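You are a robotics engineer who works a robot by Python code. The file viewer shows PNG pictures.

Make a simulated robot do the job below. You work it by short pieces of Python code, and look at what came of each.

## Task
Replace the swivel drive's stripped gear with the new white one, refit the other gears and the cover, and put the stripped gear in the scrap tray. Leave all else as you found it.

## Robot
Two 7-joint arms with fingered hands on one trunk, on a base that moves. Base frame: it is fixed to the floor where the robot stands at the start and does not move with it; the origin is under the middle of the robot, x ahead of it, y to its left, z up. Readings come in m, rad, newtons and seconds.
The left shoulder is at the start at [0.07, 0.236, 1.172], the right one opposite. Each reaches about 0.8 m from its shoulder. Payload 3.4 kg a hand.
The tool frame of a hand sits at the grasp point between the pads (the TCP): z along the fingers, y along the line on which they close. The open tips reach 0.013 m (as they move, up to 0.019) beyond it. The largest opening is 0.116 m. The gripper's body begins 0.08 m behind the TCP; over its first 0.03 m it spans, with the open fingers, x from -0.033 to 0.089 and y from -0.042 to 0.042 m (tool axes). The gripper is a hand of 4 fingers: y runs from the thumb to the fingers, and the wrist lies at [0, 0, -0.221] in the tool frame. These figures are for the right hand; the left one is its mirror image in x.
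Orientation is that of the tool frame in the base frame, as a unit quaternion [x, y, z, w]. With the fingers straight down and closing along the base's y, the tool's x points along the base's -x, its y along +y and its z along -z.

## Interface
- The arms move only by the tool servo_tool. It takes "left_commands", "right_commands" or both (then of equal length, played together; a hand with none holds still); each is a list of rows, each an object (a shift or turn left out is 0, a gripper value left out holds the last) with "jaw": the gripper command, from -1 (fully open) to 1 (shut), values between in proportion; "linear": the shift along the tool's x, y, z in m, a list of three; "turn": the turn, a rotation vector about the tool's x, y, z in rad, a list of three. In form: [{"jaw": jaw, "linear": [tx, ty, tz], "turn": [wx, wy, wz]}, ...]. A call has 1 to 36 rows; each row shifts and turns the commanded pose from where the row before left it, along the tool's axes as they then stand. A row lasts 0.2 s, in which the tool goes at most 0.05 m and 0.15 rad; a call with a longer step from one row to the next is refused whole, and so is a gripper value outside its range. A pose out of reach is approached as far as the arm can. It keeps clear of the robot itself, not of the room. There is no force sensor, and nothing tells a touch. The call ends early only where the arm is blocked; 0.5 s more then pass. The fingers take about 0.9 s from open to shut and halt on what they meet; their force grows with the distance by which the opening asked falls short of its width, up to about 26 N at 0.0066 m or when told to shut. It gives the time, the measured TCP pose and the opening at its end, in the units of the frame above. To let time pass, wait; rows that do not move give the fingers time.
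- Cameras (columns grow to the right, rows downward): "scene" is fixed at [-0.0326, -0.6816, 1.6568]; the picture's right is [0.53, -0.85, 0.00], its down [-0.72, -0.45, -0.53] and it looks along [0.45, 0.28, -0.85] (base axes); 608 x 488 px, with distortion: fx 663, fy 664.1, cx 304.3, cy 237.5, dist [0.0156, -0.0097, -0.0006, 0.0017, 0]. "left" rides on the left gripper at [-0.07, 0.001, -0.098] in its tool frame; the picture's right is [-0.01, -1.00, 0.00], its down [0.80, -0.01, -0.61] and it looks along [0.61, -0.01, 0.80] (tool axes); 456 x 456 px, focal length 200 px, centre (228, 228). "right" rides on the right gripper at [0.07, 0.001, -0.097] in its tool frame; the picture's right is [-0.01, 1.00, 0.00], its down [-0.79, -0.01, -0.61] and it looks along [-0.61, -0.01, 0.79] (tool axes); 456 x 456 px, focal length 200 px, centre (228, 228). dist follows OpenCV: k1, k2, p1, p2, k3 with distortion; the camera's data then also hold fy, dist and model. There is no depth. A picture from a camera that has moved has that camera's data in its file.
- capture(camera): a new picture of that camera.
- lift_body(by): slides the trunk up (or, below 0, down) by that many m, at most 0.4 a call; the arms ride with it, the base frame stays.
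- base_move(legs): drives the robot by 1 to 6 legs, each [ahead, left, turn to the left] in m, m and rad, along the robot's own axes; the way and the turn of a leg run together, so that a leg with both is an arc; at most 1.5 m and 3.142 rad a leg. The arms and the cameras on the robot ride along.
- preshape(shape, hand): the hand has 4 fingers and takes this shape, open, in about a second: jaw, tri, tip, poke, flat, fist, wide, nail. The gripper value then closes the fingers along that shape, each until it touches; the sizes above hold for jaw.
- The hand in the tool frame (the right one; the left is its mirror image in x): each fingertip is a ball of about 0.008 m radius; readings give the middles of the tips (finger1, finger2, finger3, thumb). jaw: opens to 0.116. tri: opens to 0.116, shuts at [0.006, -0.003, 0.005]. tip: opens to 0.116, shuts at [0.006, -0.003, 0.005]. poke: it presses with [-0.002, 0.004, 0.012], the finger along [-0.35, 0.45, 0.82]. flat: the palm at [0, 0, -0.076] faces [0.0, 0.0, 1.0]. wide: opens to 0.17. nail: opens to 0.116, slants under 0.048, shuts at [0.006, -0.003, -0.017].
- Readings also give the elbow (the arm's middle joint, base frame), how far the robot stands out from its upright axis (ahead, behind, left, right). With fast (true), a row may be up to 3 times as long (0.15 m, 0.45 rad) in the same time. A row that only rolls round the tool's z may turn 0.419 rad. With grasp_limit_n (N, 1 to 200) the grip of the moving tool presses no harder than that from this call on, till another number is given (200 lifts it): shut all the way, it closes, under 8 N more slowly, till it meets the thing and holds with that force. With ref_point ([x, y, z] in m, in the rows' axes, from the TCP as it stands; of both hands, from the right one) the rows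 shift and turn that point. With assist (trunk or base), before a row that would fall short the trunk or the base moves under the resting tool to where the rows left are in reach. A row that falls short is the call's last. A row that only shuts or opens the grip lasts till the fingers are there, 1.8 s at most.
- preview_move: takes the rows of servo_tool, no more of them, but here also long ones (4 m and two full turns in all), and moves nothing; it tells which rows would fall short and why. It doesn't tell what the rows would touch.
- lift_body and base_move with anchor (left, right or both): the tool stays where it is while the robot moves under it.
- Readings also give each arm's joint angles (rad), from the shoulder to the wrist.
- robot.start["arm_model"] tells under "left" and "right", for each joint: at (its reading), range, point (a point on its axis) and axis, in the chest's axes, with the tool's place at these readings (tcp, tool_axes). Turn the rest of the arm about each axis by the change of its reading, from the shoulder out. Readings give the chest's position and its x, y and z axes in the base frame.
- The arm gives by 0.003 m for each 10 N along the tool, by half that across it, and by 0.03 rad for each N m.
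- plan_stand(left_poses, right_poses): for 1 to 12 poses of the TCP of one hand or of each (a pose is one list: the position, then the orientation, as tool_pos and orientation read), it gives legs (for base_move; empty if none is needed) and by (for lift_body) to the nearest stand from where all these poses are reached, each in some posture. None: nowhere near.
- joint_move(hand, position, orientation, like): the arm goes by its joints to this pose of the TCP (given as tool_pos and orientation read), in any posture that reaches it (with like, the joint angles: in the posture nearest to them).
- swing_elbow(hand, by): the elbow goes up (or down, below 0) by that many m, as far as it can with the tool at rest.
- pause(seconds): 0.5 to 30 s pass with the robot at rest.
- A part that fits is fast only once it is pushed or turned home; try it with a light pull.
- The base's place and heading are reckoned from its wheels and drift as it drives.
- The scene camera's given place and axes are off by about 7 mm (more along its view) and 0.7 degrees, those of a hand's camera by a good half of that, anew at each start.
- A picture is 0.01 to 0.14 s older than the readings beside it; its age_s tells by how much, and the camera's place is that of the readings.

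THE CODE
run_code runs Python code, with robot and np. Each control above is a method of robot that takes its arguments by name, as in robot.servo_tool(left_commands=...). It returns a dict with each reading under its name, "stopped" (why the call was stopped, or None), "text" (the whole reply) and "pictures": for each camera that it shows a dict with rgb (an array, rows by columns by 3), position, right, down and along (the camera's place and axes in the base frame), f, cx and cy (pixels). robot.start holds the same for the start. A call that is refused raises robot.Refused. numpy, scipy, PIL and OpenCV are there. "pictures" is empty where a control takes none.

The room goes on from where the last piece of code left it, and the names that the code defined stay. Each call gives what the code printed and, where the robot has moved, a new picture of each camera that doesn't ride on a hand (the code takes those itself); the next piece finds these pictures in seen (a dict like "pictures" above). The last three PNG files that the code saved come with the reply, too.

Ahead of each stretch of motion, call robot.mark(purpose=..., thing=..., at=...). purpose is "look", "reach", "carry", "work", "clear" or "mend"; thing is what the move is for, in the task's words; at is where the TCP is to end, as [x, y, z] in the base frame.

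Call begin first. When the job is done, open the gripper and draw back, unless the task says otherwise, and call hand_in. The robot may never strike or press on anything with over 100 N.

Request:
begin()

```text
The code runs in /workdir/runs/start0.
t: 0.0
left_tool_pos: [0.4123, -0.0059, 0.9878]
left_orientation: [0.0, 1.0, 0.001, -0.001]
left_grip_width: 0.1157
left_shape: jaw
left_fingertips: [[-0.0187, 0.0664, 0.0051], [0.0191, 0.0655, 0.0049], [0.0184, -0.066, 0.0048], [-0.0187, -0.066, 0.0051]]
left_joint angles: [1.388, 0.265, -1.267, 1.735, -1.709, 1.848, -0.147]
left_elbow: [0.338, 0.2817, 1.1351]
right_tool_pos: [0.2758, -0.4096, 1.0611]
right_orientation: [0.0, 1.0, 0.001, -0.001]
right_grip_width: 0.1157
right_shape: jaw
right_fingertips: [[0.0186, 0.0659, 0.0041], [-0.0185, 0.0655, 0.0059], [-0.0192, -0.0661, 0.005], [0.0189, -0.0667, 0.0044]]
right_joint angles: [-1.121, 1.26, 1.614, 2.299, 1.796, -2.012, -1.107]
right_elbow: [0.0197, -0.5046, 1.1483]
trunk travel left (down, up): [-0.679, 0.261]
robot x, y, heading: [0.0031, 0.0006, -0.002]
stands out: [0.507, 0.263, 0.341, 0.568]
chest position: [0.002, -0.0017, 1.1719]
chest axes: [[1.0, 0.0, -0.0019], [0.0, 1.0, 0.0015], [0.0019, -0.0015, 1.0]]
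at 0 s; pictures: scene
```

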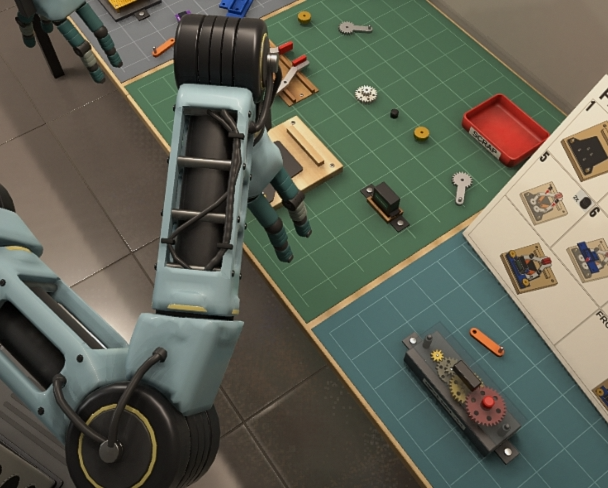

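```python
import numpy as np, cv2, json
from PIL import Image
print(robot.start.keys())
for k,v in robot.start.items():
    if k not in ('pictures',): print(k, v)
P={}
for c in ['scene','left','right']:
    r=robot.capture(camera=c)
    p=r['pictures'][c]; P[c]=p
    print(c,{k:v for k,v in p.items() if k!='rgb'})
    im=Image.fromarray(p['rgb']); im=im.resize((im.width*2,im.height*2),Image.LANCZOS); im.save(f'{c}0.png')
```

```text
dict_keys(['stopped', 'text', 't', 'left_tool_pos', 'left_orientation', 'left_grip_width', 'left_shape', 'left_fingertips', 'left_joint angles', 'left_elbow', 'right_tool_pos', 'right_orientation', 'right_grip_width', 'right_shape', 'right_fingertips', 'right_joint angles', 'right_elbow', 'trunk travel left (down, up)', 'robot x, y, heading', 'stands out', 'chest position', 'chest axes', 'pictures', 'arm_model'])
stopped None
text t: 0.0
left_tool_pos: [0.4123, -0.0059, 0.9878]
left_orientation: [0.0, 1.0, 0.001, -0.001]
left_grip_width: 0.1157
left_shape: jaw
left_fingertips: [[-0.0187, 0.0664, 0.0051], [0.0191, 0.0655, 0.0049], [0.0184, -0.066, 0.0048], [-0.0187, -0.066, 0.0051]]
left_joint angles: [1.388, 0.265, -1.267, 1.735, -1.709, 1.848, -0.147]
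left_elbow: [0.338, 0.2817, 1.1351]
right_tool_pos: [0.2758, -0.4096, 1.0611]
right_orientation: [0.0, 1.0, 0.001, -0.001]
right_grip_width: 0.1157
right_shape: jaw
right_fingertips: [[0.0186, 0.0659, 0.0041], [-0.0185, 0.0655, 0.0059], [-0.0192, -0.0661, 0.005], [0.0189, -0.0667, 0.0044]]
right_joint angles: [-1.121, 1.26, 1.614, 2.299, 1.796, -2.012, -1.107]
right_elbow: [0.0197, -0.5046, 1.1483]
trunk travel left (down, up): [-0.679, 0.261]
robot x, y, heading: [0.0031, 0.0006, -0.002]
stands out: [0.507, 0.263, 0.341, 0.568]
chest position: [0.002, -0.0017, 1.1719]
chest axes: [[1.0, 0.0, -0.0019], [0.0, 1.0, 0.0015], [0.0019, -0.0015, 1.0]]
t 0.0
left_tool_pos [0.4123, -0.0059, 0.9878]
left_orientation [0.0, 1.0, 0.001, -0.001]
left_grip_width 0.1157
left_shape jaw
left_fingertips [[-0.0187, 0.0664, 0.0051], [0.0191, 0.0655, 0.0049], [0.0184, -0.066, 0.0048], [-0.0187, -0.066, 0.0051]]
left_joint angles [1.388, 0.265, -1.267, 1.735, -1.709, 1.848, -0.147]
left_elbow [0.338, 0.2817, 1.1351]
right_tool_pos [0.2758, -0.4096, 1.0611]
right_orientation [0.0, 1.0, 0.001, -0.001]
right_grip_width 0.1157
right_shape jaw
right_fingertips [[0.0186, 0.0659, 0.0041], [-0.0185, 0.0655, 0.0059], [-0.0192, -0.0661, 0.005], [0.0189, -0.0667, 0.0044]]
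right_joint angles [-1.121, 1.26, 1.614, 2.299, 1.796, -2.012, -1.107]
right_elbow [0.0197, -0.5046, 1.1483]
trunk travel left (down, up) [-0.679, 0.261]
robot x, y, heading [0.0031, 0.0006, -0.002]
stands out [0.507, 0.263, 0.341, 0.568]
chest position [0.002, -0.0017, 1.1719]
chest axes [[1.0, 0.0, -0.0019], [0.0, 1.0, 0.0015], [0.0019, -0.0015, 1.0]]
arm_model {'left': {'at': [1.38841, 0.26599, -1.26641, 1.73556, -1.7092, 1.84848, -0.14731], 'range': [[-1.15192, 2.96706], [-0.40143, 2.56563], [-2.56563, 2.56563], [0.03491, 2.51327], [-2.86234, 2.86234], [-2.00713, 2.00713], [-3.00197, 3.00197]], 'point': [[0.0678, 0.1709, 0.0], [0.0678, 0.2378, -0.0001], [0.1456, 0.2594, -0.0144], [0.336, 0.2833, -0.0404], [0.3779, 0.1941, -0.0173], [0.407, -0.0021, 0.0397], [0.4071, -0.0023, -0.0153]], 'axis': [[0.0, -1.0, 0.0015], [0.1795, 0.0015, 0.9838], [-0.9492, -0.2626, 0.1736], [-0.0937, -0.2907, -0.9522], [-0.1408, 0.9507, -0.2763], [0.9891, 0.1472, 0.0026], [-0.0029, 0.0018, 1.0]], 'slides': [False, False, False, False, False, False, False], 'tcp': [0.4076, -0.0026, -0.1817], 'tool_axes': [[-1.0, -0.0005, -0.0029], [-0.0005, 1.0, -0.0018], [0.0029, -0.0018, -1.0]]}, 'right': {'at': [-1.1205, 1.25995, 1.61513, 2.2979, 1.79629, -2.01184, -1.10724], 'range': [[-1.15192, 2.96706], [-0.40143, 2.56563], [-2.56563, 2.56563], [0.03491, 2.51327], [-2.86234, 2.86234], [-2.00713, 2.00713], [-3.00197, 3.00197]], 'point': [[0.0678, -0.1674, 0.0005], [0.0678, -0.2343, 0.0006], [0.0452, -0.3125, -0.0103], [0.0165, -0.5035, -0.0225], [0.1049, -0.4904, 0.0249], [0.2716, -0.4068, 0.1134], [0.2718, -0.4068, 0.0584]], 'axis': [[0.0, -1.0, 0.0015], [-0.437, 0.0013, 0.8995], [-0.2752, -0.9523, -0.1323], [-0.4745, 0.0149, 0.8802], [0.8076, 0.4051, 0.4285], [0.4474, -0.8943, 0.0022], [0.0026, -0.0012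, -1.0]], 'slides': [False, False, False, False, False, False, False], 'tcp': [0.2722, -0.407, -0.108], 'tool_axes': [[-1.0, -0.0003, -0.0026], [-0.0003, 1.0, -0.0012], [0.0026, -0.0012, -1.0]]}}
scene {'position': array([-0.0326, -0.6816,  1.6568]), 'right': array([ 0.5261, -0.8504,  0.    ]), 'down': array([-0.7213, -0.4463, -0.5296]), 'along': array([ 0.4504,  0.2786, -0.8482]), 'f': 663.0, 'cx': 304.3, 'cy': 237.5, 'fy': 664.1, 'dist': array([ 0.0156, -0.0097, -0.0006,  0.0017,  0.    ]), 'model': 'radial', 'age_s': 0.066}
left {'position': array([ 0.4801, -0.004 ,  1.0857]), 'right': array([ 0.0099, -1.    , -0.0028]), 'down': array([-0.7938, -0.0096,  0.6081]), 'along': array([-0.6081, -0.0038, -0.7938]), 'f': 200.0, 'cx': 228.0, 'cy': 228.0, 'age_s': 0.088}
right {'position': array([ 0.2048, -0.4105,  1.1586]), 'right': array([0.0078, 1.    , 0.0017]), 'down': array([ 0.796 , -0.0072,  0.6052]), 'along': array([ 0.6051, -0.0034, -0.7961]), 'f': 200.0, 'cx': 228.0, 'cy': 228.0, 'age_s': 0.075}
at 0 s; pictures: scene0.png, left0.png, right0.png
```

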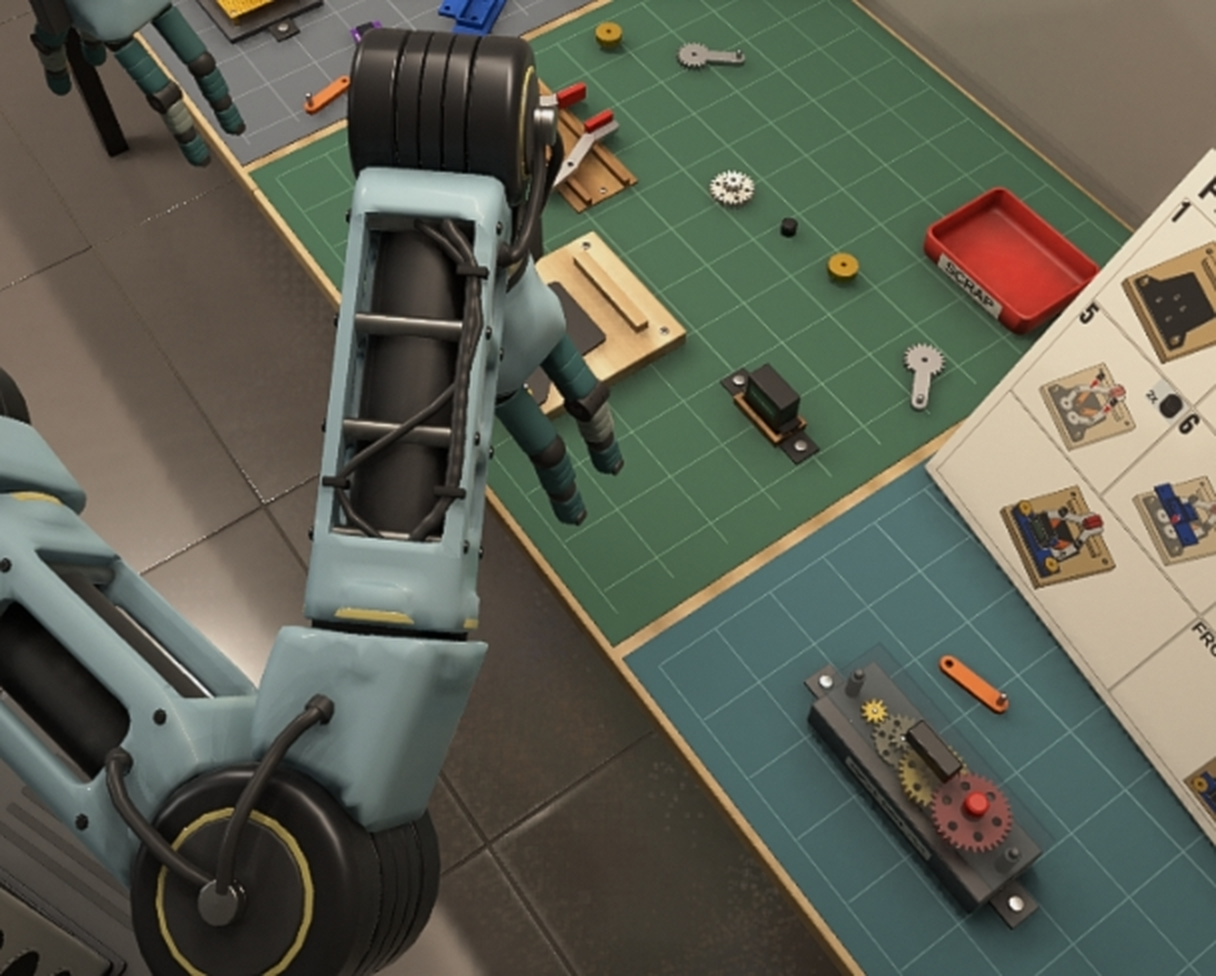

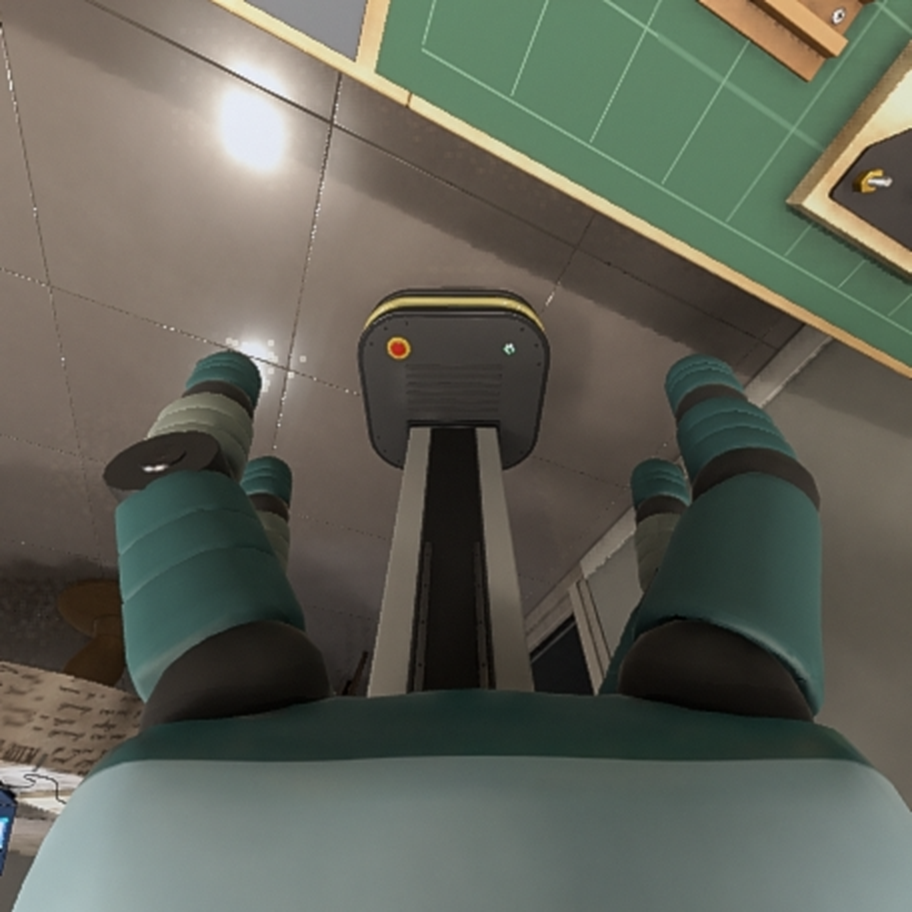

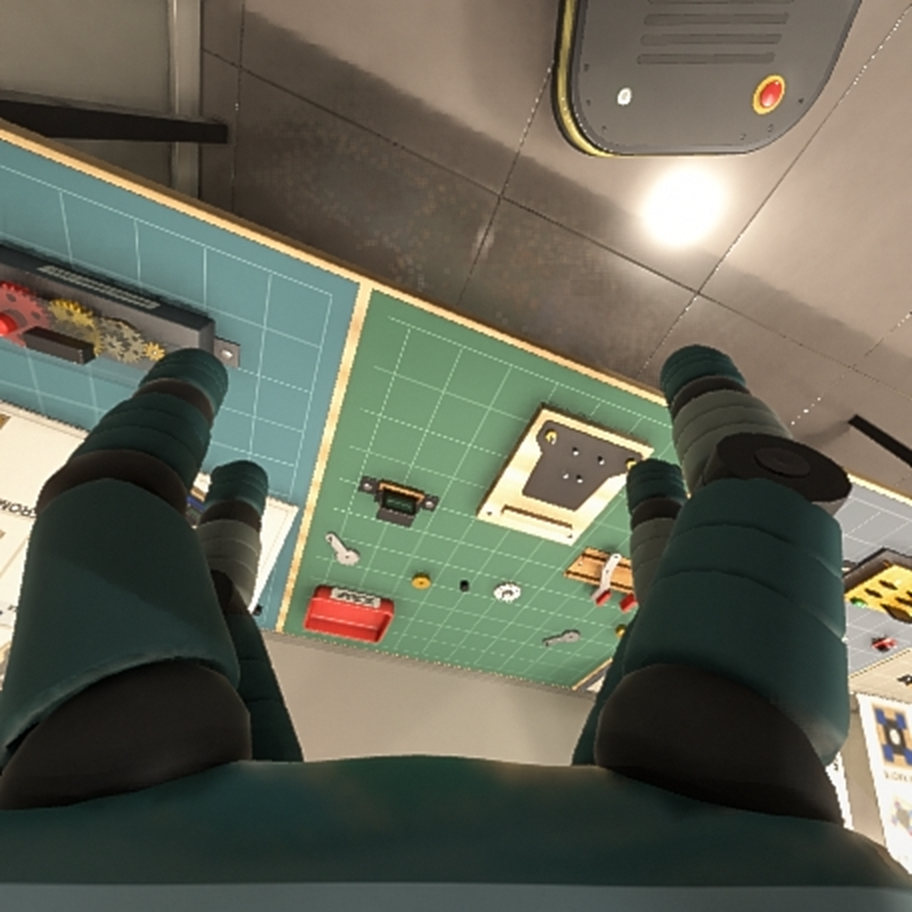

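```python
def crop(p,box,s,name,rot=0):
    im=Image.fromarray(p['rgb']).crop(box); im=im.resize((im.width*s,im.height*s),Image.BICUBIC)
    if rot: im=im.rotate(rot,expand=True)
    im.save(name)
crop(P['scene'],(390,310,540,480),7,'a.png')
crop(P['scene'],(320,60,440,160),8,'b.png')
crop(P['right'],(0,100,140,210),8,'c.png',180)
```

```text
at 0 s; pictures: a.png, b.png, c.png
```

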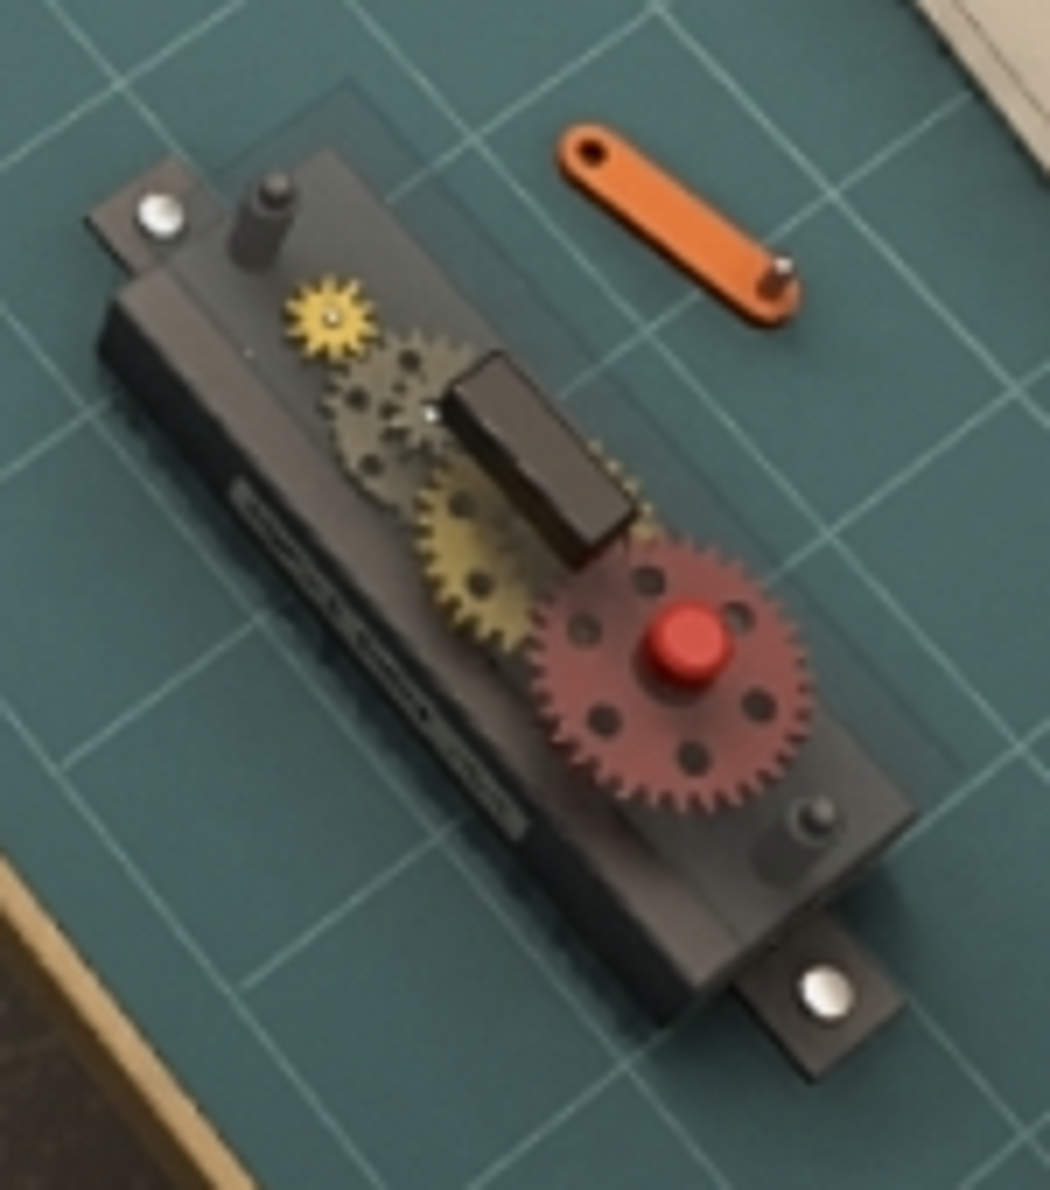

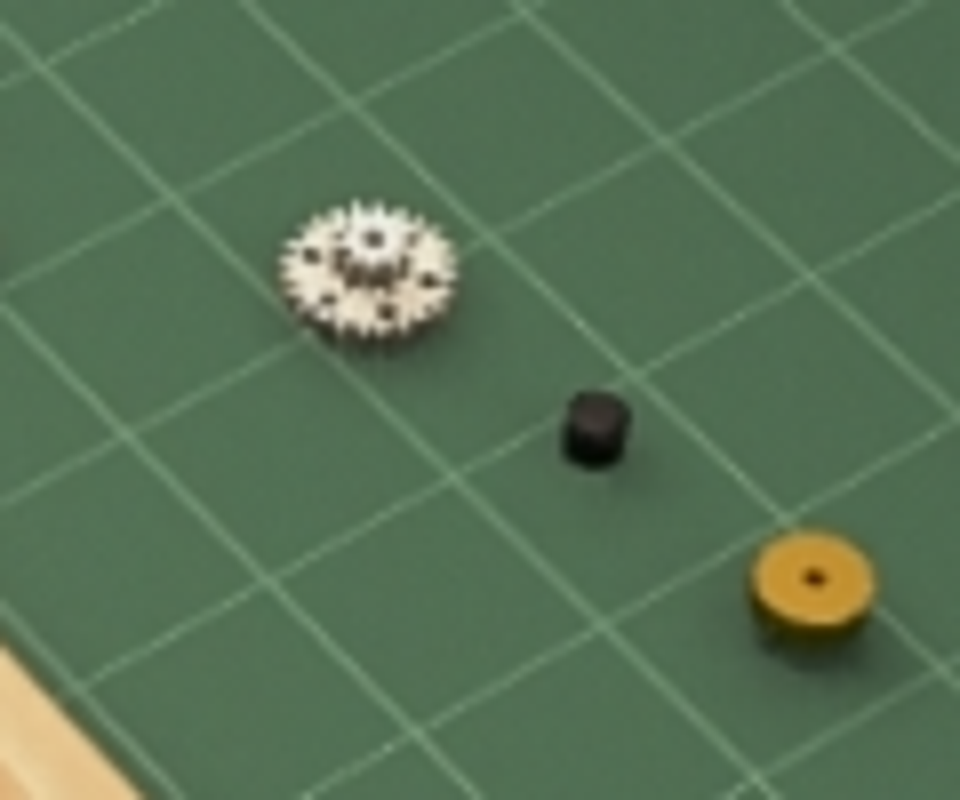

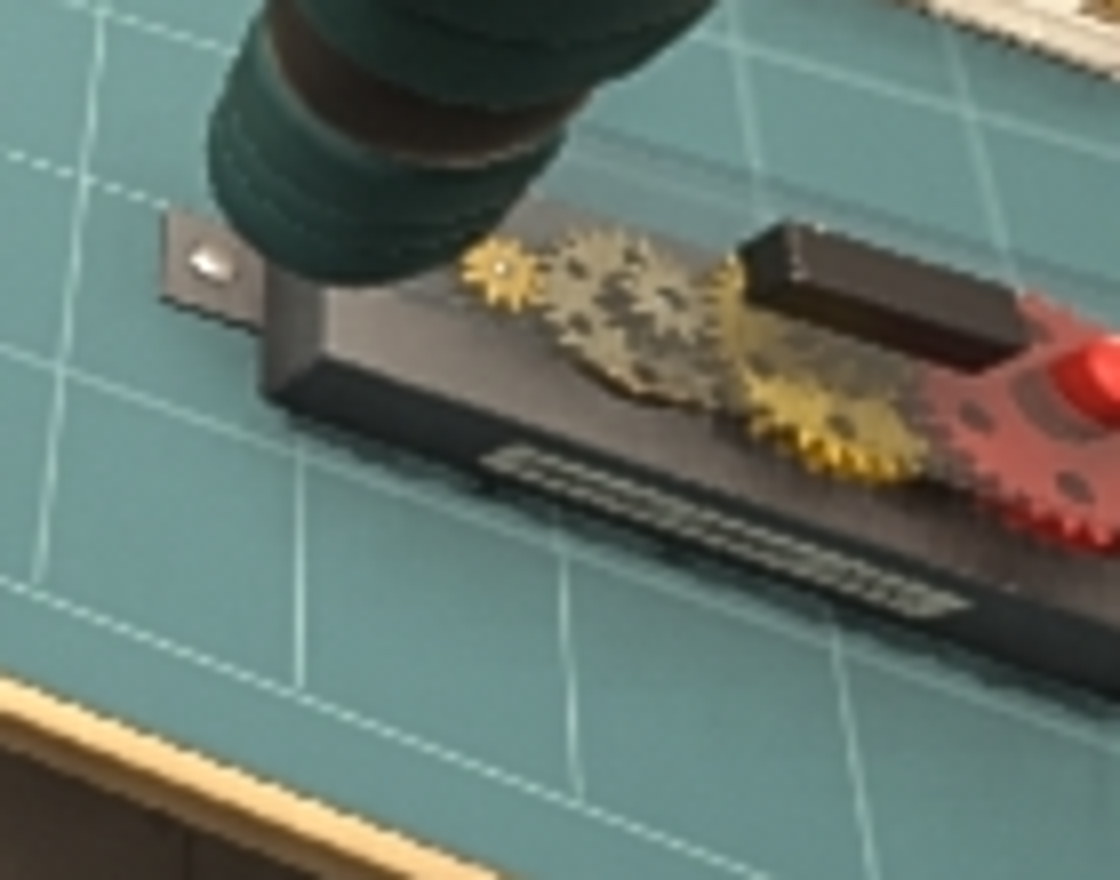

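```python
from scipy.spatial.transform import Rotation as Rot
from scipy.optimize import least_squares
def camR(p): return np.stack([p['right'],p['down'],p['along']],1)
def ray(p,u,v):
    fy=p.get('fy',p['f'])
    x=(u-p['cx'])/p['f']; y=(v-p['cy'])/fy
    if 'dist' in p:
        x,y=cv2.undistortPoints(np.array([[[x,y]]],float),np.eye(3),np.array(p['dist']))[0,0]
    d=camR(p)@np.array([x,y,1.]); return np.array(p['position'],float),d/np.linalg.norm(d)
def proj(p,X):
    X=np.atleast_2d(X); c=(X-p['position'])@camR(p)
    x=c[:,0]/c[:,2]; y=c[:,1]/c[:,2]
    if 'dist' in p:
        k1,k2,p1,p2,k3=p['dist']; r2=x*x+y*y; k=1+k1*r2+k2*r2**2+k3*r2**3
        x,y=x*k+2*p1*x*y+p2*(r2+2*x*x), y*k+p1*(r2+2*y*y)+2*p2*x*y
    return np.stack([x*p['f']+p['cx'],y*p.get('fy',p['f'])+p['cy']],1)
def onz(p,u,v,z):
    o,d=ray(p,u,v); return o+d*(z-o[2])/d[2]
def tri(obs):
    A=np.zeros((3,3));b=np.zeros(3)
    for p,u,v in obs:
        o,d=ray(p,u,v); M=np.eye(3)-np.outer(d,d); A+=M;b+=M@o
    X=np.linalg.solve(A,b)
    return X,[np.round(proj(p,X)[0]-[u,v],1) for p,u,v in obs]
np.set_printoptions(precision=4,suppress=True,linewidth=160)
S,Rr=P['scene'],P['right']
pts={'bolt':((412.9,340.7),(114,177.1)),'pinion':((437.3,355.4),(77.5,176.5)),'white':((366.75,89.75),(253.5,297)),
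'ywheel':((421.8,132.2),(210.5,291)),'matcorner':((310.5,324),(183.5,141)),'knob':((488.5,401.8),(1,163)),'blackcap':((394.6,111.5),(232,293.5))}
for k,(a,b) in pts.items(): print(k,tri([(S,*a),(Rr,*b)]))
```

```text
bolt (array([ 0.3504, -0.6179,  0.8141]), [array([-0.5,  0.8]), array([0. , 0.7])])
pinion (array([ 0.334 , -0.6565,  0.848 ]), [array([-0.2,  0.4]), array([0. , 0.4])])
white (array([ 0.7347, -0.3363,  0.8064]), [array([0.4, 0.7]), array([0.4, 0.3])])
ywheel (array([ 0.6912, -0.463 ,  0.8147]), [array([0.1, 0.4]), array([0.1, 0.2])])
matcorner (array([ 0.2938, -0.485 ,  0.8141]), [array([-2.9,  2.7]), array([-0.8,  3.5])])
knob (array([ 0.3014, -0.7352,  0.8744]), [array([-0. ,  0.1]), array([-0. ,  0.1])])
blackcap (array([ 0.7141, -0.4014,  0.8078]), [array([0.2, 0.5]), array([0.2, 0.2])])
at 0 s; pictures: none, as the robot has not moved
```

```python
from PIL import ImageDraw
def ortho(p,z,c,half,res,ang=0,name=None,grid=None,interp=cv2.INTER_CUBIC):
    # image up = direction ang (from +x), image left = its +90deg
    hx,hy=half if hasattr(half,'__len__') else (half,half)
    W=int(2*hx/res);H=int(2*hy/res)
    uu,vv=np.meshgrid(np.arange(W)+.5,np.arange(H)+.5)
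    f=np.array([np.cos(ang),np.sin(ang)]); l=np.array([-f[1],f[0]])
    XY=np.array(c[:2])+(hy-vv.reshape(-1,1)*res)*f+(hx-uu.reshape(-1,1)*res)*l
    X=np.c_[XY,np.full(len(XY),z)]
    q=proj(p,X)-.5
    q[((X-p['position'])@p['along'])<0.005]=-100
    im=cv2.remap(p['rgb'],q[:,0].reshape(H,W).astype('f4'),q[:,1].reshape(H,W).astype('f4'),interp)
    im=Image.fromarray(im)
    if grid:
        d=ImageDraw.Draw(im)
        for a in np.arange(-int(hx/grid),int(hx/grid)+1)*grid:
            u=(hx-a)/res; d.line([u,0,u,8],fill=(255,255,0)); d.text((u+2,8),f'{a*1000:.0f}',fill=(255,255,0))
            for b in np.arange(-int(hy/grid),int(hy/grid)+1)*grid:
                v=(hy-b)/res; d.point([(u,v),(u+1,v),(u-1,v),(u,v+1),(u,v-1)],fill=(0,255,255))
        for b in np.arange(-int(hy/grid),int(hy/grid)+1)*grid:
            v=(hy-b)/res; d.line([0,v,8,v],fill=(255,255,0)); d.text((10,v-5),f'{b*1000:.0f}',fill=(255,255,0))
    if name: im.save(name)
    return im
ortho(S,0.805,(0.5,-0.4),(0.6,0.5),0.001,0,'a.png',0.1)
ortho(Rr,0.805,(0.5,-0.4),(0.6,0.5),0.001,0,'b.png',0.1)
for u,v in [(310.5,324),(124,84),(430,487)]: print(onz(S,u,v,0.805))
```

```text
[ 0.303  -0.4842  0.805 ]
[0.5234 0.0374 0.805 ]
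[ 0.1948 -0.7217  0.805 ]
at 0 s; pictures: a.png, b.png
```

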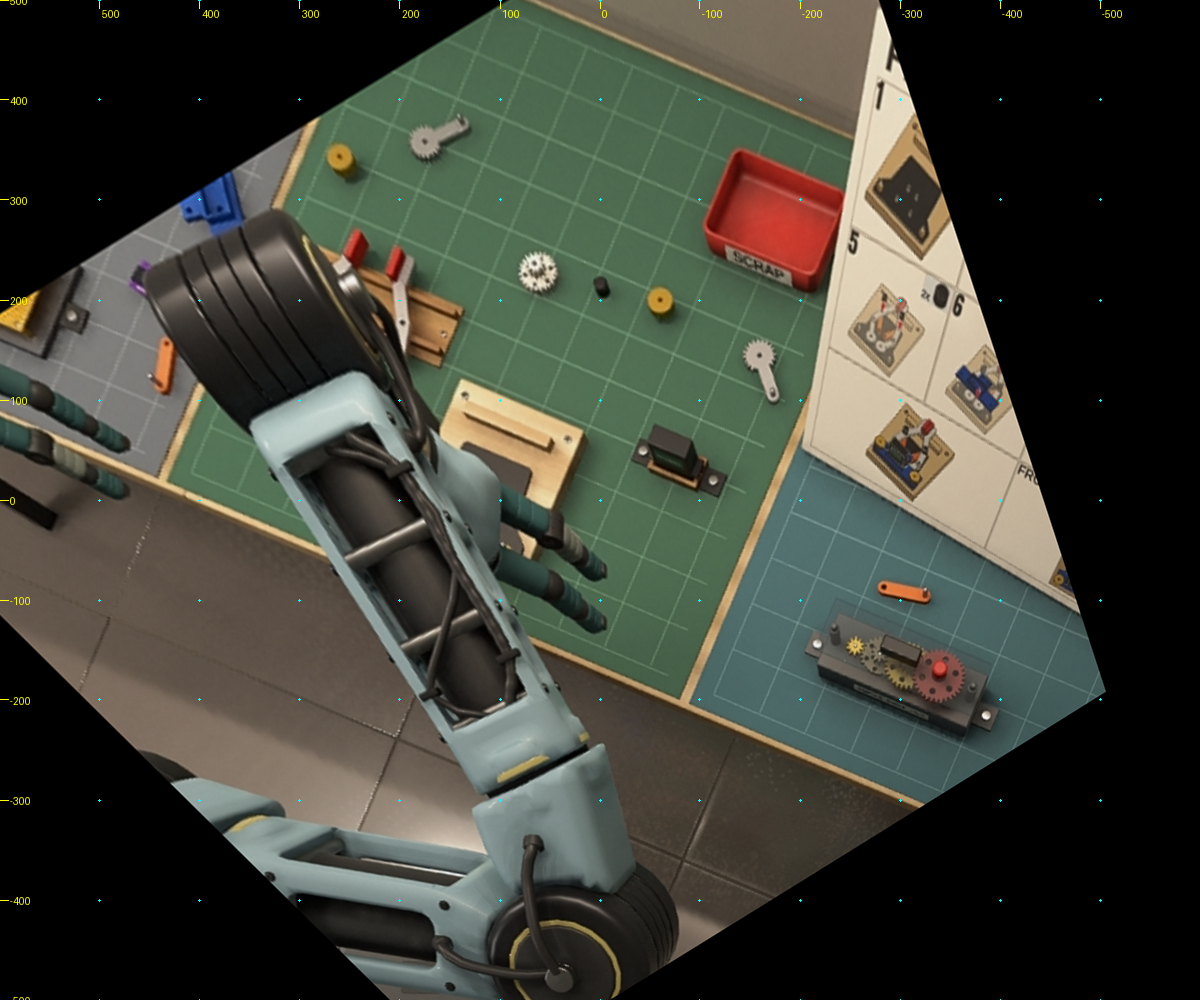

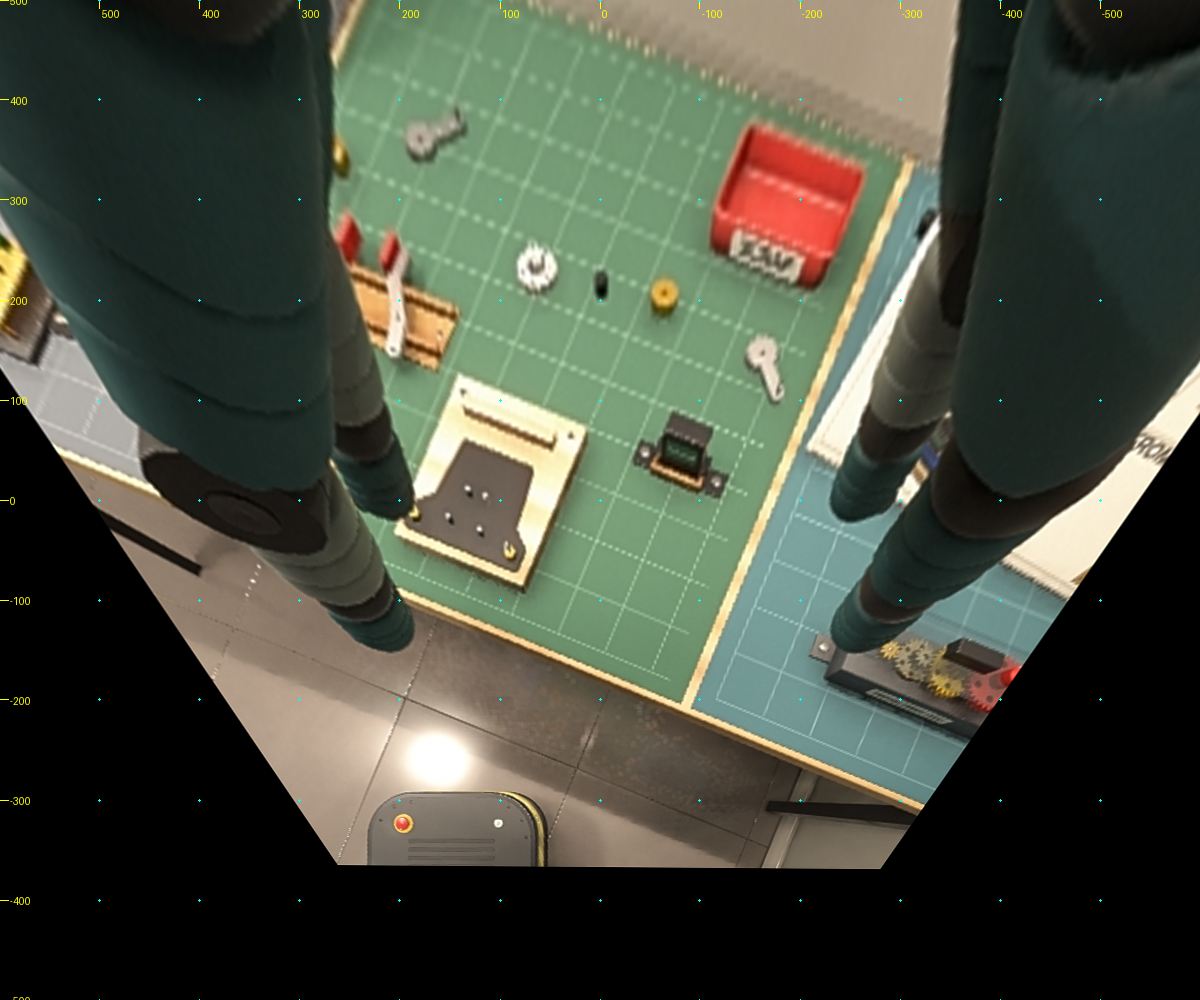

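```python
def Rdown(yaw,tilt=0,tdir=0):
    # tool y has the heading yaw; tilt leans the fingers toward heading tdir
    y=np.array([np.cos(yaw),np.sin(yaw),0]); z=np.array([0,0,-1.]); R=np.stack([np.cross(y,z),y,z],1)
    if tilt: R=Rot.from_rotvec(tilt*np.array([np.sin(tdir),-np.cos(tdir),0])).as_matrix()@R
    return R
def pose(p,R): return [float(x) for x in p]+[float(x) for x in Rot.from_matrix(R).as_quat()]
d2r=np.pi/180
RA=Rdown(-23*d2r)
print(Rdown(0,0.3,0)[:,2])
L=[pose([0.32,-0.70,0.86],RA),pose([0.32,-0.70,0.95],RA),pose([0.73,-0.338,0.815],RA),pose([0.73,-0.338,0.9],RA),pose([0.37,-0.5,0.815],RA)]
print(robot.plan_stand(right_poses=L))
print(robot.plan_stand(right_poses=L+[pose([0.775,-0.565,0.83],RA)]))
print(robot.plan_stand(right_poses=L+[pose([0.775,-0.565,0.83],Rdown(-23*d2r,0.35,-23*d2r))]))
crop(P['scene'],(450,60,608,420),3,'a.png')
```

```text
[ 0.2955  0.     -0.9553]
{'stopped': None, 'text': 'legs: [[0.225, -0.075, 0.0]]\nby: 0.0', 'legs': [[0.225, -0.075, 0.0]], 'by': 0.0, 'pictures': {}}
{'stopped': None, 'text': 'legs: [[0.375, -0.075, 0.0]]\nby: 0.0', 'legs': [[0.375, -0.075, 0.0]], 'by': 0.0, 'pictures': {}}
{'stopped': None, 'text': 'legs: [[0.225, -0.075, 0.0]]\nby: 0.0', 'legs': [[0.225, -0.075, 0.0]], 'by': 0.0, 'pictures': {}}
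at 0 s; pictures: scene, a.png
```

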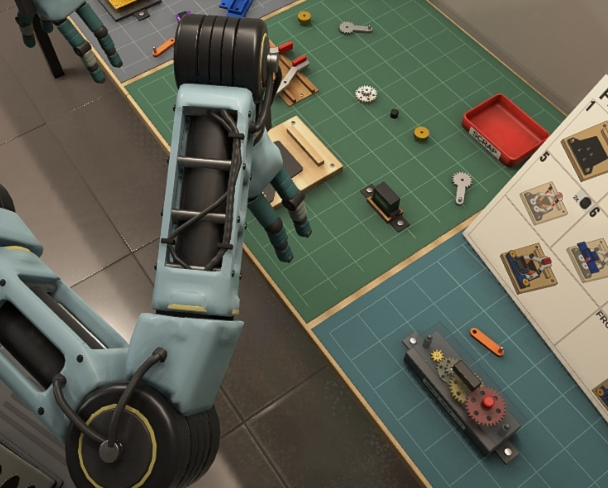

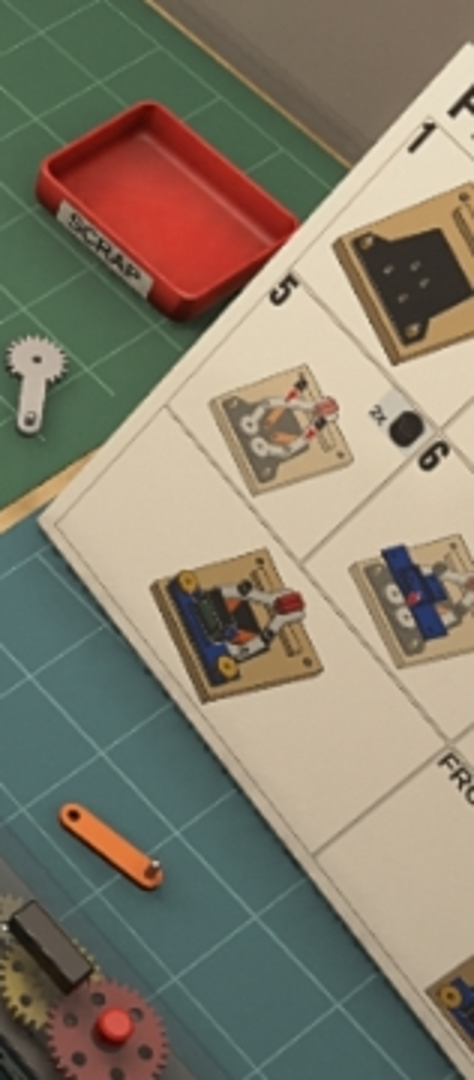

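```python
import pickle
LOG=[]
def Rq(q): return Rot.from_quat(q).as_matrix()
st={}
def upd(r):
    st['r']=r; st['p']=np.array(r['right_tool_pos']); st['R']=Rq(r['right_orientation'])
    return r
def show(r):
    R=Rq(r['right_orientation'])
    print('t',r['t'],'stopped',r['stopped'],'p',r['right_tool_pos'],'yaw %.2f'%(np.arctan2(R[1,1],R[0,1])/d2r),'z',R[:,2],'w',r['right_grip_width'],'\n  q',r['right_joint angles'],'elbow',r['right_elbow'],'chest',r['chest position'],'base',r['robot x, y, heading'])
def snap(tag,cam='right'):
    r=robot.capture(camera=cam); p=dict(r['pictures'][cam])
    if 'right_tool_pos' in r: upd(r)
    p['tp']=st['p'].copy(); p['tR']=st['R'].copy(); p['tag']=tag; P[tag]=p
    return p
def big(p,name,s=2,rot=0):
    im=Image.fromarray(p['rgb']); im=im.resize((im.width*s,im.height*s),Image.BICUBIC)
    if rot: im=im.rotate(rot,expand=True)
    im.save(name)
robot.mark(purpose='reach',thing='swivel drive cover',at=[0.446,-0.51,1.06])
r=upd(robot.base_move(legs=[[0.17,-0.10,0.0]])); print(r['text'])
p=snap('r1'); big(p,'a.png',2,180)
r=robot.capture(camera='right'); print(r.keys()); print(r['text'])
```

```text
t: 2.3
left_tool_pos: [0.5809, -0.1052, 0.9886]
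left_orientation: [0.001, 1.0, 0.001, -0.001]
left_grip_width: 0.1157
left_shape: jaw
left_fingertips: [[-0.0187, 0.0664, 0.0051], [0.0191, 0.0655, 0.0049], [0.0184, -0.066, 0.0048], [-0.0187, -0.066, 0.0051]]
left_joint angles: [1.388, 0.267, -1.267, 1.738, -1.709, 1.85, -0.147]
left_elbow: [0.51, 0.1815, 1.1334]
right_tool_pos: [0.444, -0.5095, 1.0627]
right_orientation: [0.001, 1.0, 0.001, -0.001]
right_grip_width: 0.1157
right_shape: jaw
right_fingertips: [[0.0186, 0.0659, 0.0041], [-0.0185, 0.0655, 0.0059], [-0.0192, -0.0661, 0.005], [0.0189, -0.0667, 0.0044]]
right_joint angles: [-1.119, 1.258, 1.614, 2.299, 1.798, -2.012, -1.107]
right_elbow: [0.1873, -0.602, 1.147]
trunk travel left (down, up): [-0.679, 0.261]
robot x, y, heading: [0.1713, -0.1015, 0.005]
stands out: [0.506, 0.263, 0.342, 0.567]
chest position: [0.1716, -0.1004, 1.1718]
chest axes: [[1.0, -0.0018, -0.0013], [0.0018, 1.0, 0.0011], [0.0013, -0.0011, 1.0]]
dict_keys(['stopped', 'text', 'taken', 'pictures'])
taken
at 2 s; pictures: scene, a.png
```

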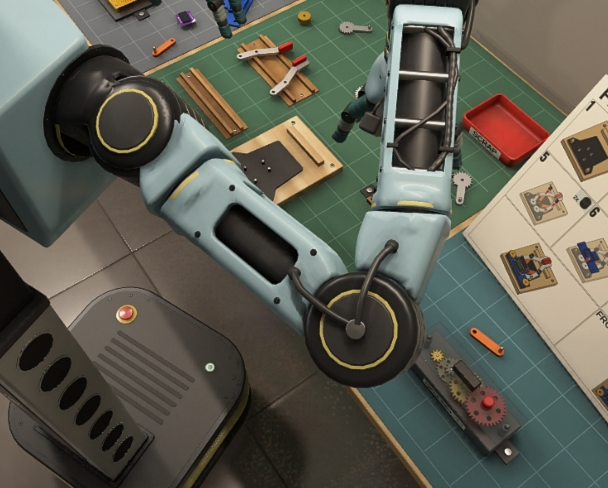

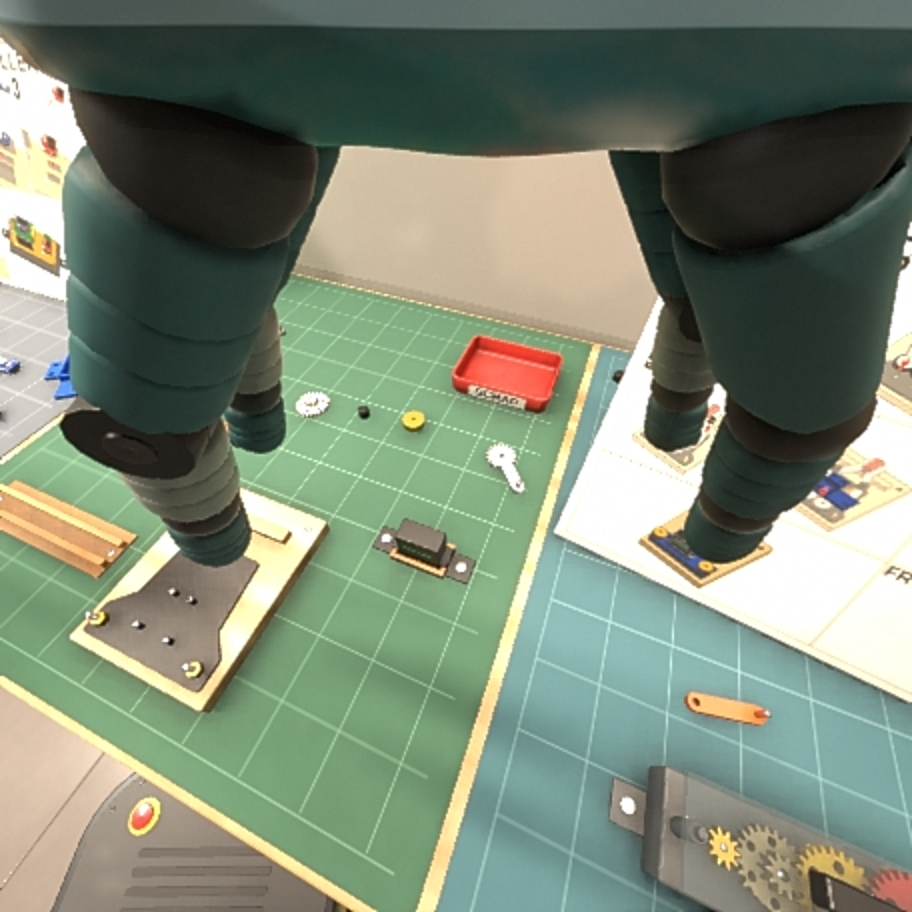

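```python
def rows_for(way,p0,R0,jaw=None,vl=0.04,va=0.13,ease=True):
    """way: list of (p,R[,jaw][,n]); straight pieces"""
    rows=[];p=p0.copy();R=R0.copy()
    for w in way:
        p1=np.array(w[0],float);R1=w[1] if w[1] is not None else R
        j=w[2] if len(w)>2 else None
        rv=Rot.from_matrix(R.T@R1).as_rotvec()
        n=int(max(1,np.ceil(np.linalg.norm(p1-p)/vl),np.ceil(np.linalg.norm(rv)/va)))
        if len(w)>3 and w[3]: n=max(n,w[3])
        dp=(p1-p)/n; dR=Rot.from_rotvec(rv/n).as_matrix()
        for i in range(n):
            row={'linear':[float(x) for x in R.T@dp],'turn':[float(x) for x in rv/n]}
            if j is not None: row['jaw']=float(j)
            rows.append(row); R=R@dR; p=p+dp
    return rows,p,R
cmd={'p':st['p'].copy(),'R':st['R'].copy()}
def prev(way,**k):
    rows,p,R=rows_for(way,cmd['p'],cmd['R'],**k)
    r=robot.preview_move(right_commands=rows); print(len(rows),r['text'])
def go(way,vl=0.04,va=0.13,quiet=False,**k):
    rows,p,R=rows_for(way,cmd['p'],cmd['R'],vl=vl,va=va)
    r=upd(robot.servo_tool(right_commands=rows,**k))
    cmd['p'],cmd['R']=p,R
    LOG.append((r,p.copy(),R.copy()))
    if not quiet:
        show(r); print('  err mm',(st['p']-p)*1000,'rot',Rot.from_matrix(st['R']@R.T).as_rotvec())
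    return r
# poster's left edge
def plane(p,a,b):
    o,d1=ray(p,*a);_,d2=ray(p,*b);n=np.cross(d1,d2);return o,n/np.linalg.norm(n)
o1,n1=plane(S,(463,234),(606,75))
r1=P['r1']
for uv in [(456-555/2,456-535/2),(456-610/2,456-405/2),(456-658/2,456-300/2)]:
    o,d=ray(r1,*uv); print(o+d*((o1-o)@n1)/(d@n1))
o2,n2=plane(r1,(456-555/2,456-535/2),(456-658/2,456-300/2))
o,d=ray(S,606,75);print('top',o+d*((o2-o)@n2)/(d@n2))
prev([([0.385,-0.60,1.03],Rdown(33*d2r)),([0.32,-0.70,0.97],RA),([0.32,-0.70,0.86],RA)])
```

```text
[ 0.5433 -0.6034  0.8128]
[ 0.6057 -0.6373  0.9234]
[ 0.64   -0.6586  0.9967]
top [ 0.6766 -0.6795  1.0662]
19 every row is in reach
right fingertips at the last pose, as now bent (base frame): [[0.389, -0.708, 0.855], [0.374, -0.743, 0.855], [0.252, -0.691, 0.855], [0.267, -0.656, 0.855]]
at 2 s; pictures: scene
```

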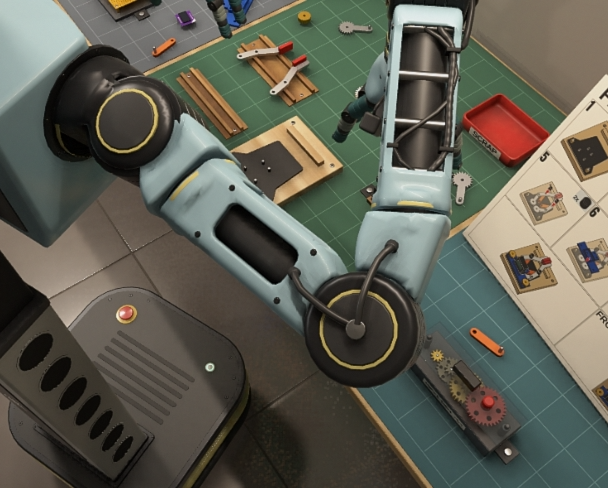

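```python
robot.mark(purpose='reach',thing='swivel drive cover',at=[0.32,-0.70,0.96])
go([([0.375,-0.61,1.01],Rdown(30*d2r))])
p=snap('r2'); big(p,'a.png',2,180)
```

```text
t 5.4 stopped None p [0.3747, -0.6081, 1.0101] yaw 30.00 z [-0.001  -0.0017 -1.    ] w 0.1157 
  q [-1.126, 0.864, 1.553, 2.227, 1.534, -2.002, -0.581] elbow [0.098, -0.5587, 1.106] chest [0.1722, -0.1016, 1.1738] base [0.1713, -0.1015, 0.005]
  err mm [-0.3  1.9  0.1] rot [-0.0017  0.001  -0.    ]
at 5 s; pictures: scene, a.png
```

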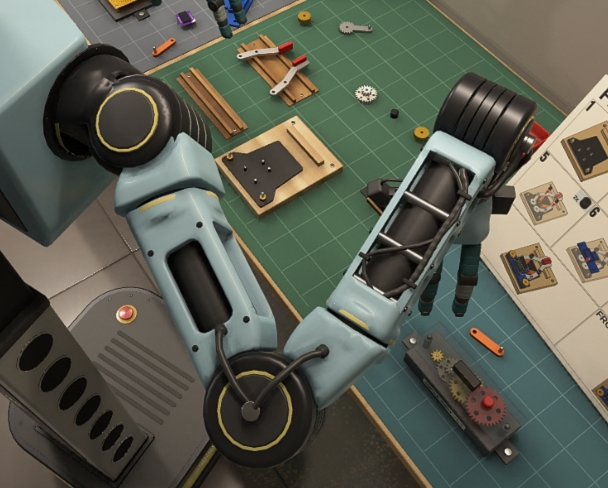

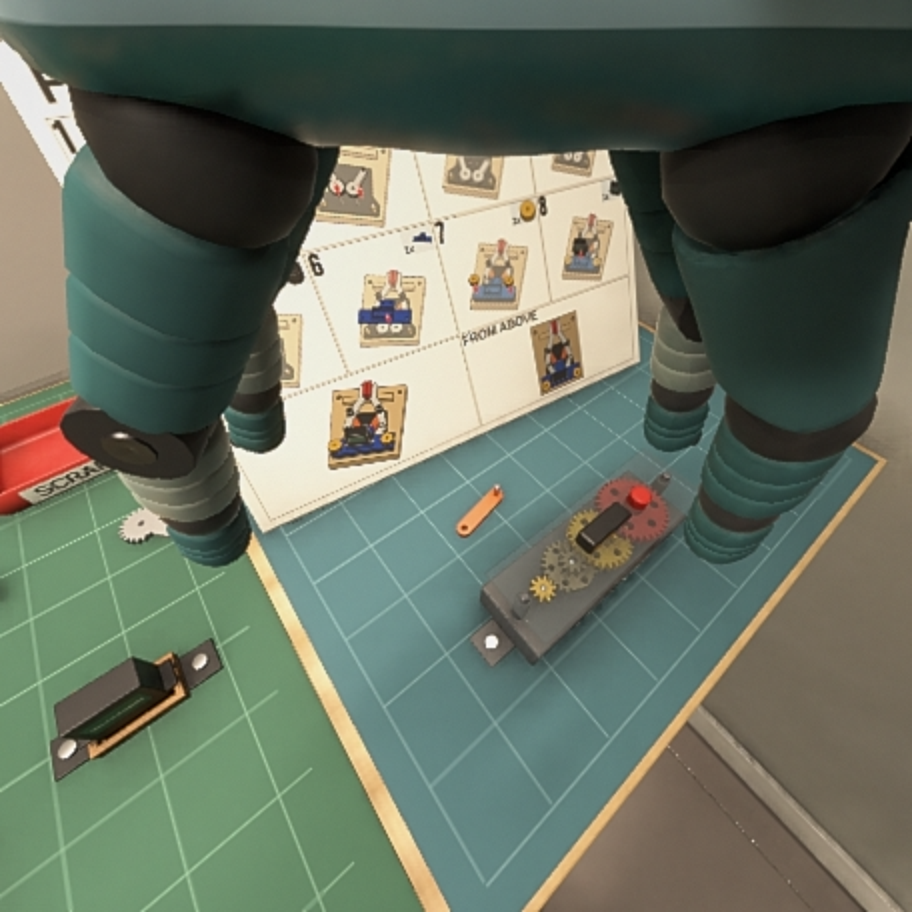

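```python
go([([0.32,-0.695,0.935],RA)])
p=snap('r3'); big(p,'a.png',2,180)
crop(p,(160,60,296,260),6,'b.png',180)
```

```text
t 7.7 stopped None p [0.3198, -0.6937, 0.9358] yaw -22.68 z [-0.0017  0.0061 -1.    ] w 0.1157 
  q [-1.038, 0.689, 1.403, 1.976, 1.264, -1.894, -0.098] elbow [0.0765, -0.5283, 1.0697] chest [0.1713, -0.1, 1.1721] base [0.1713, -0.1015, 0.005]
  err mm [-0.2  1.3  0.8] rot [0.0061 0.0016 0.0055]
at 8 s; pictures: scene, a.png, b.png
```

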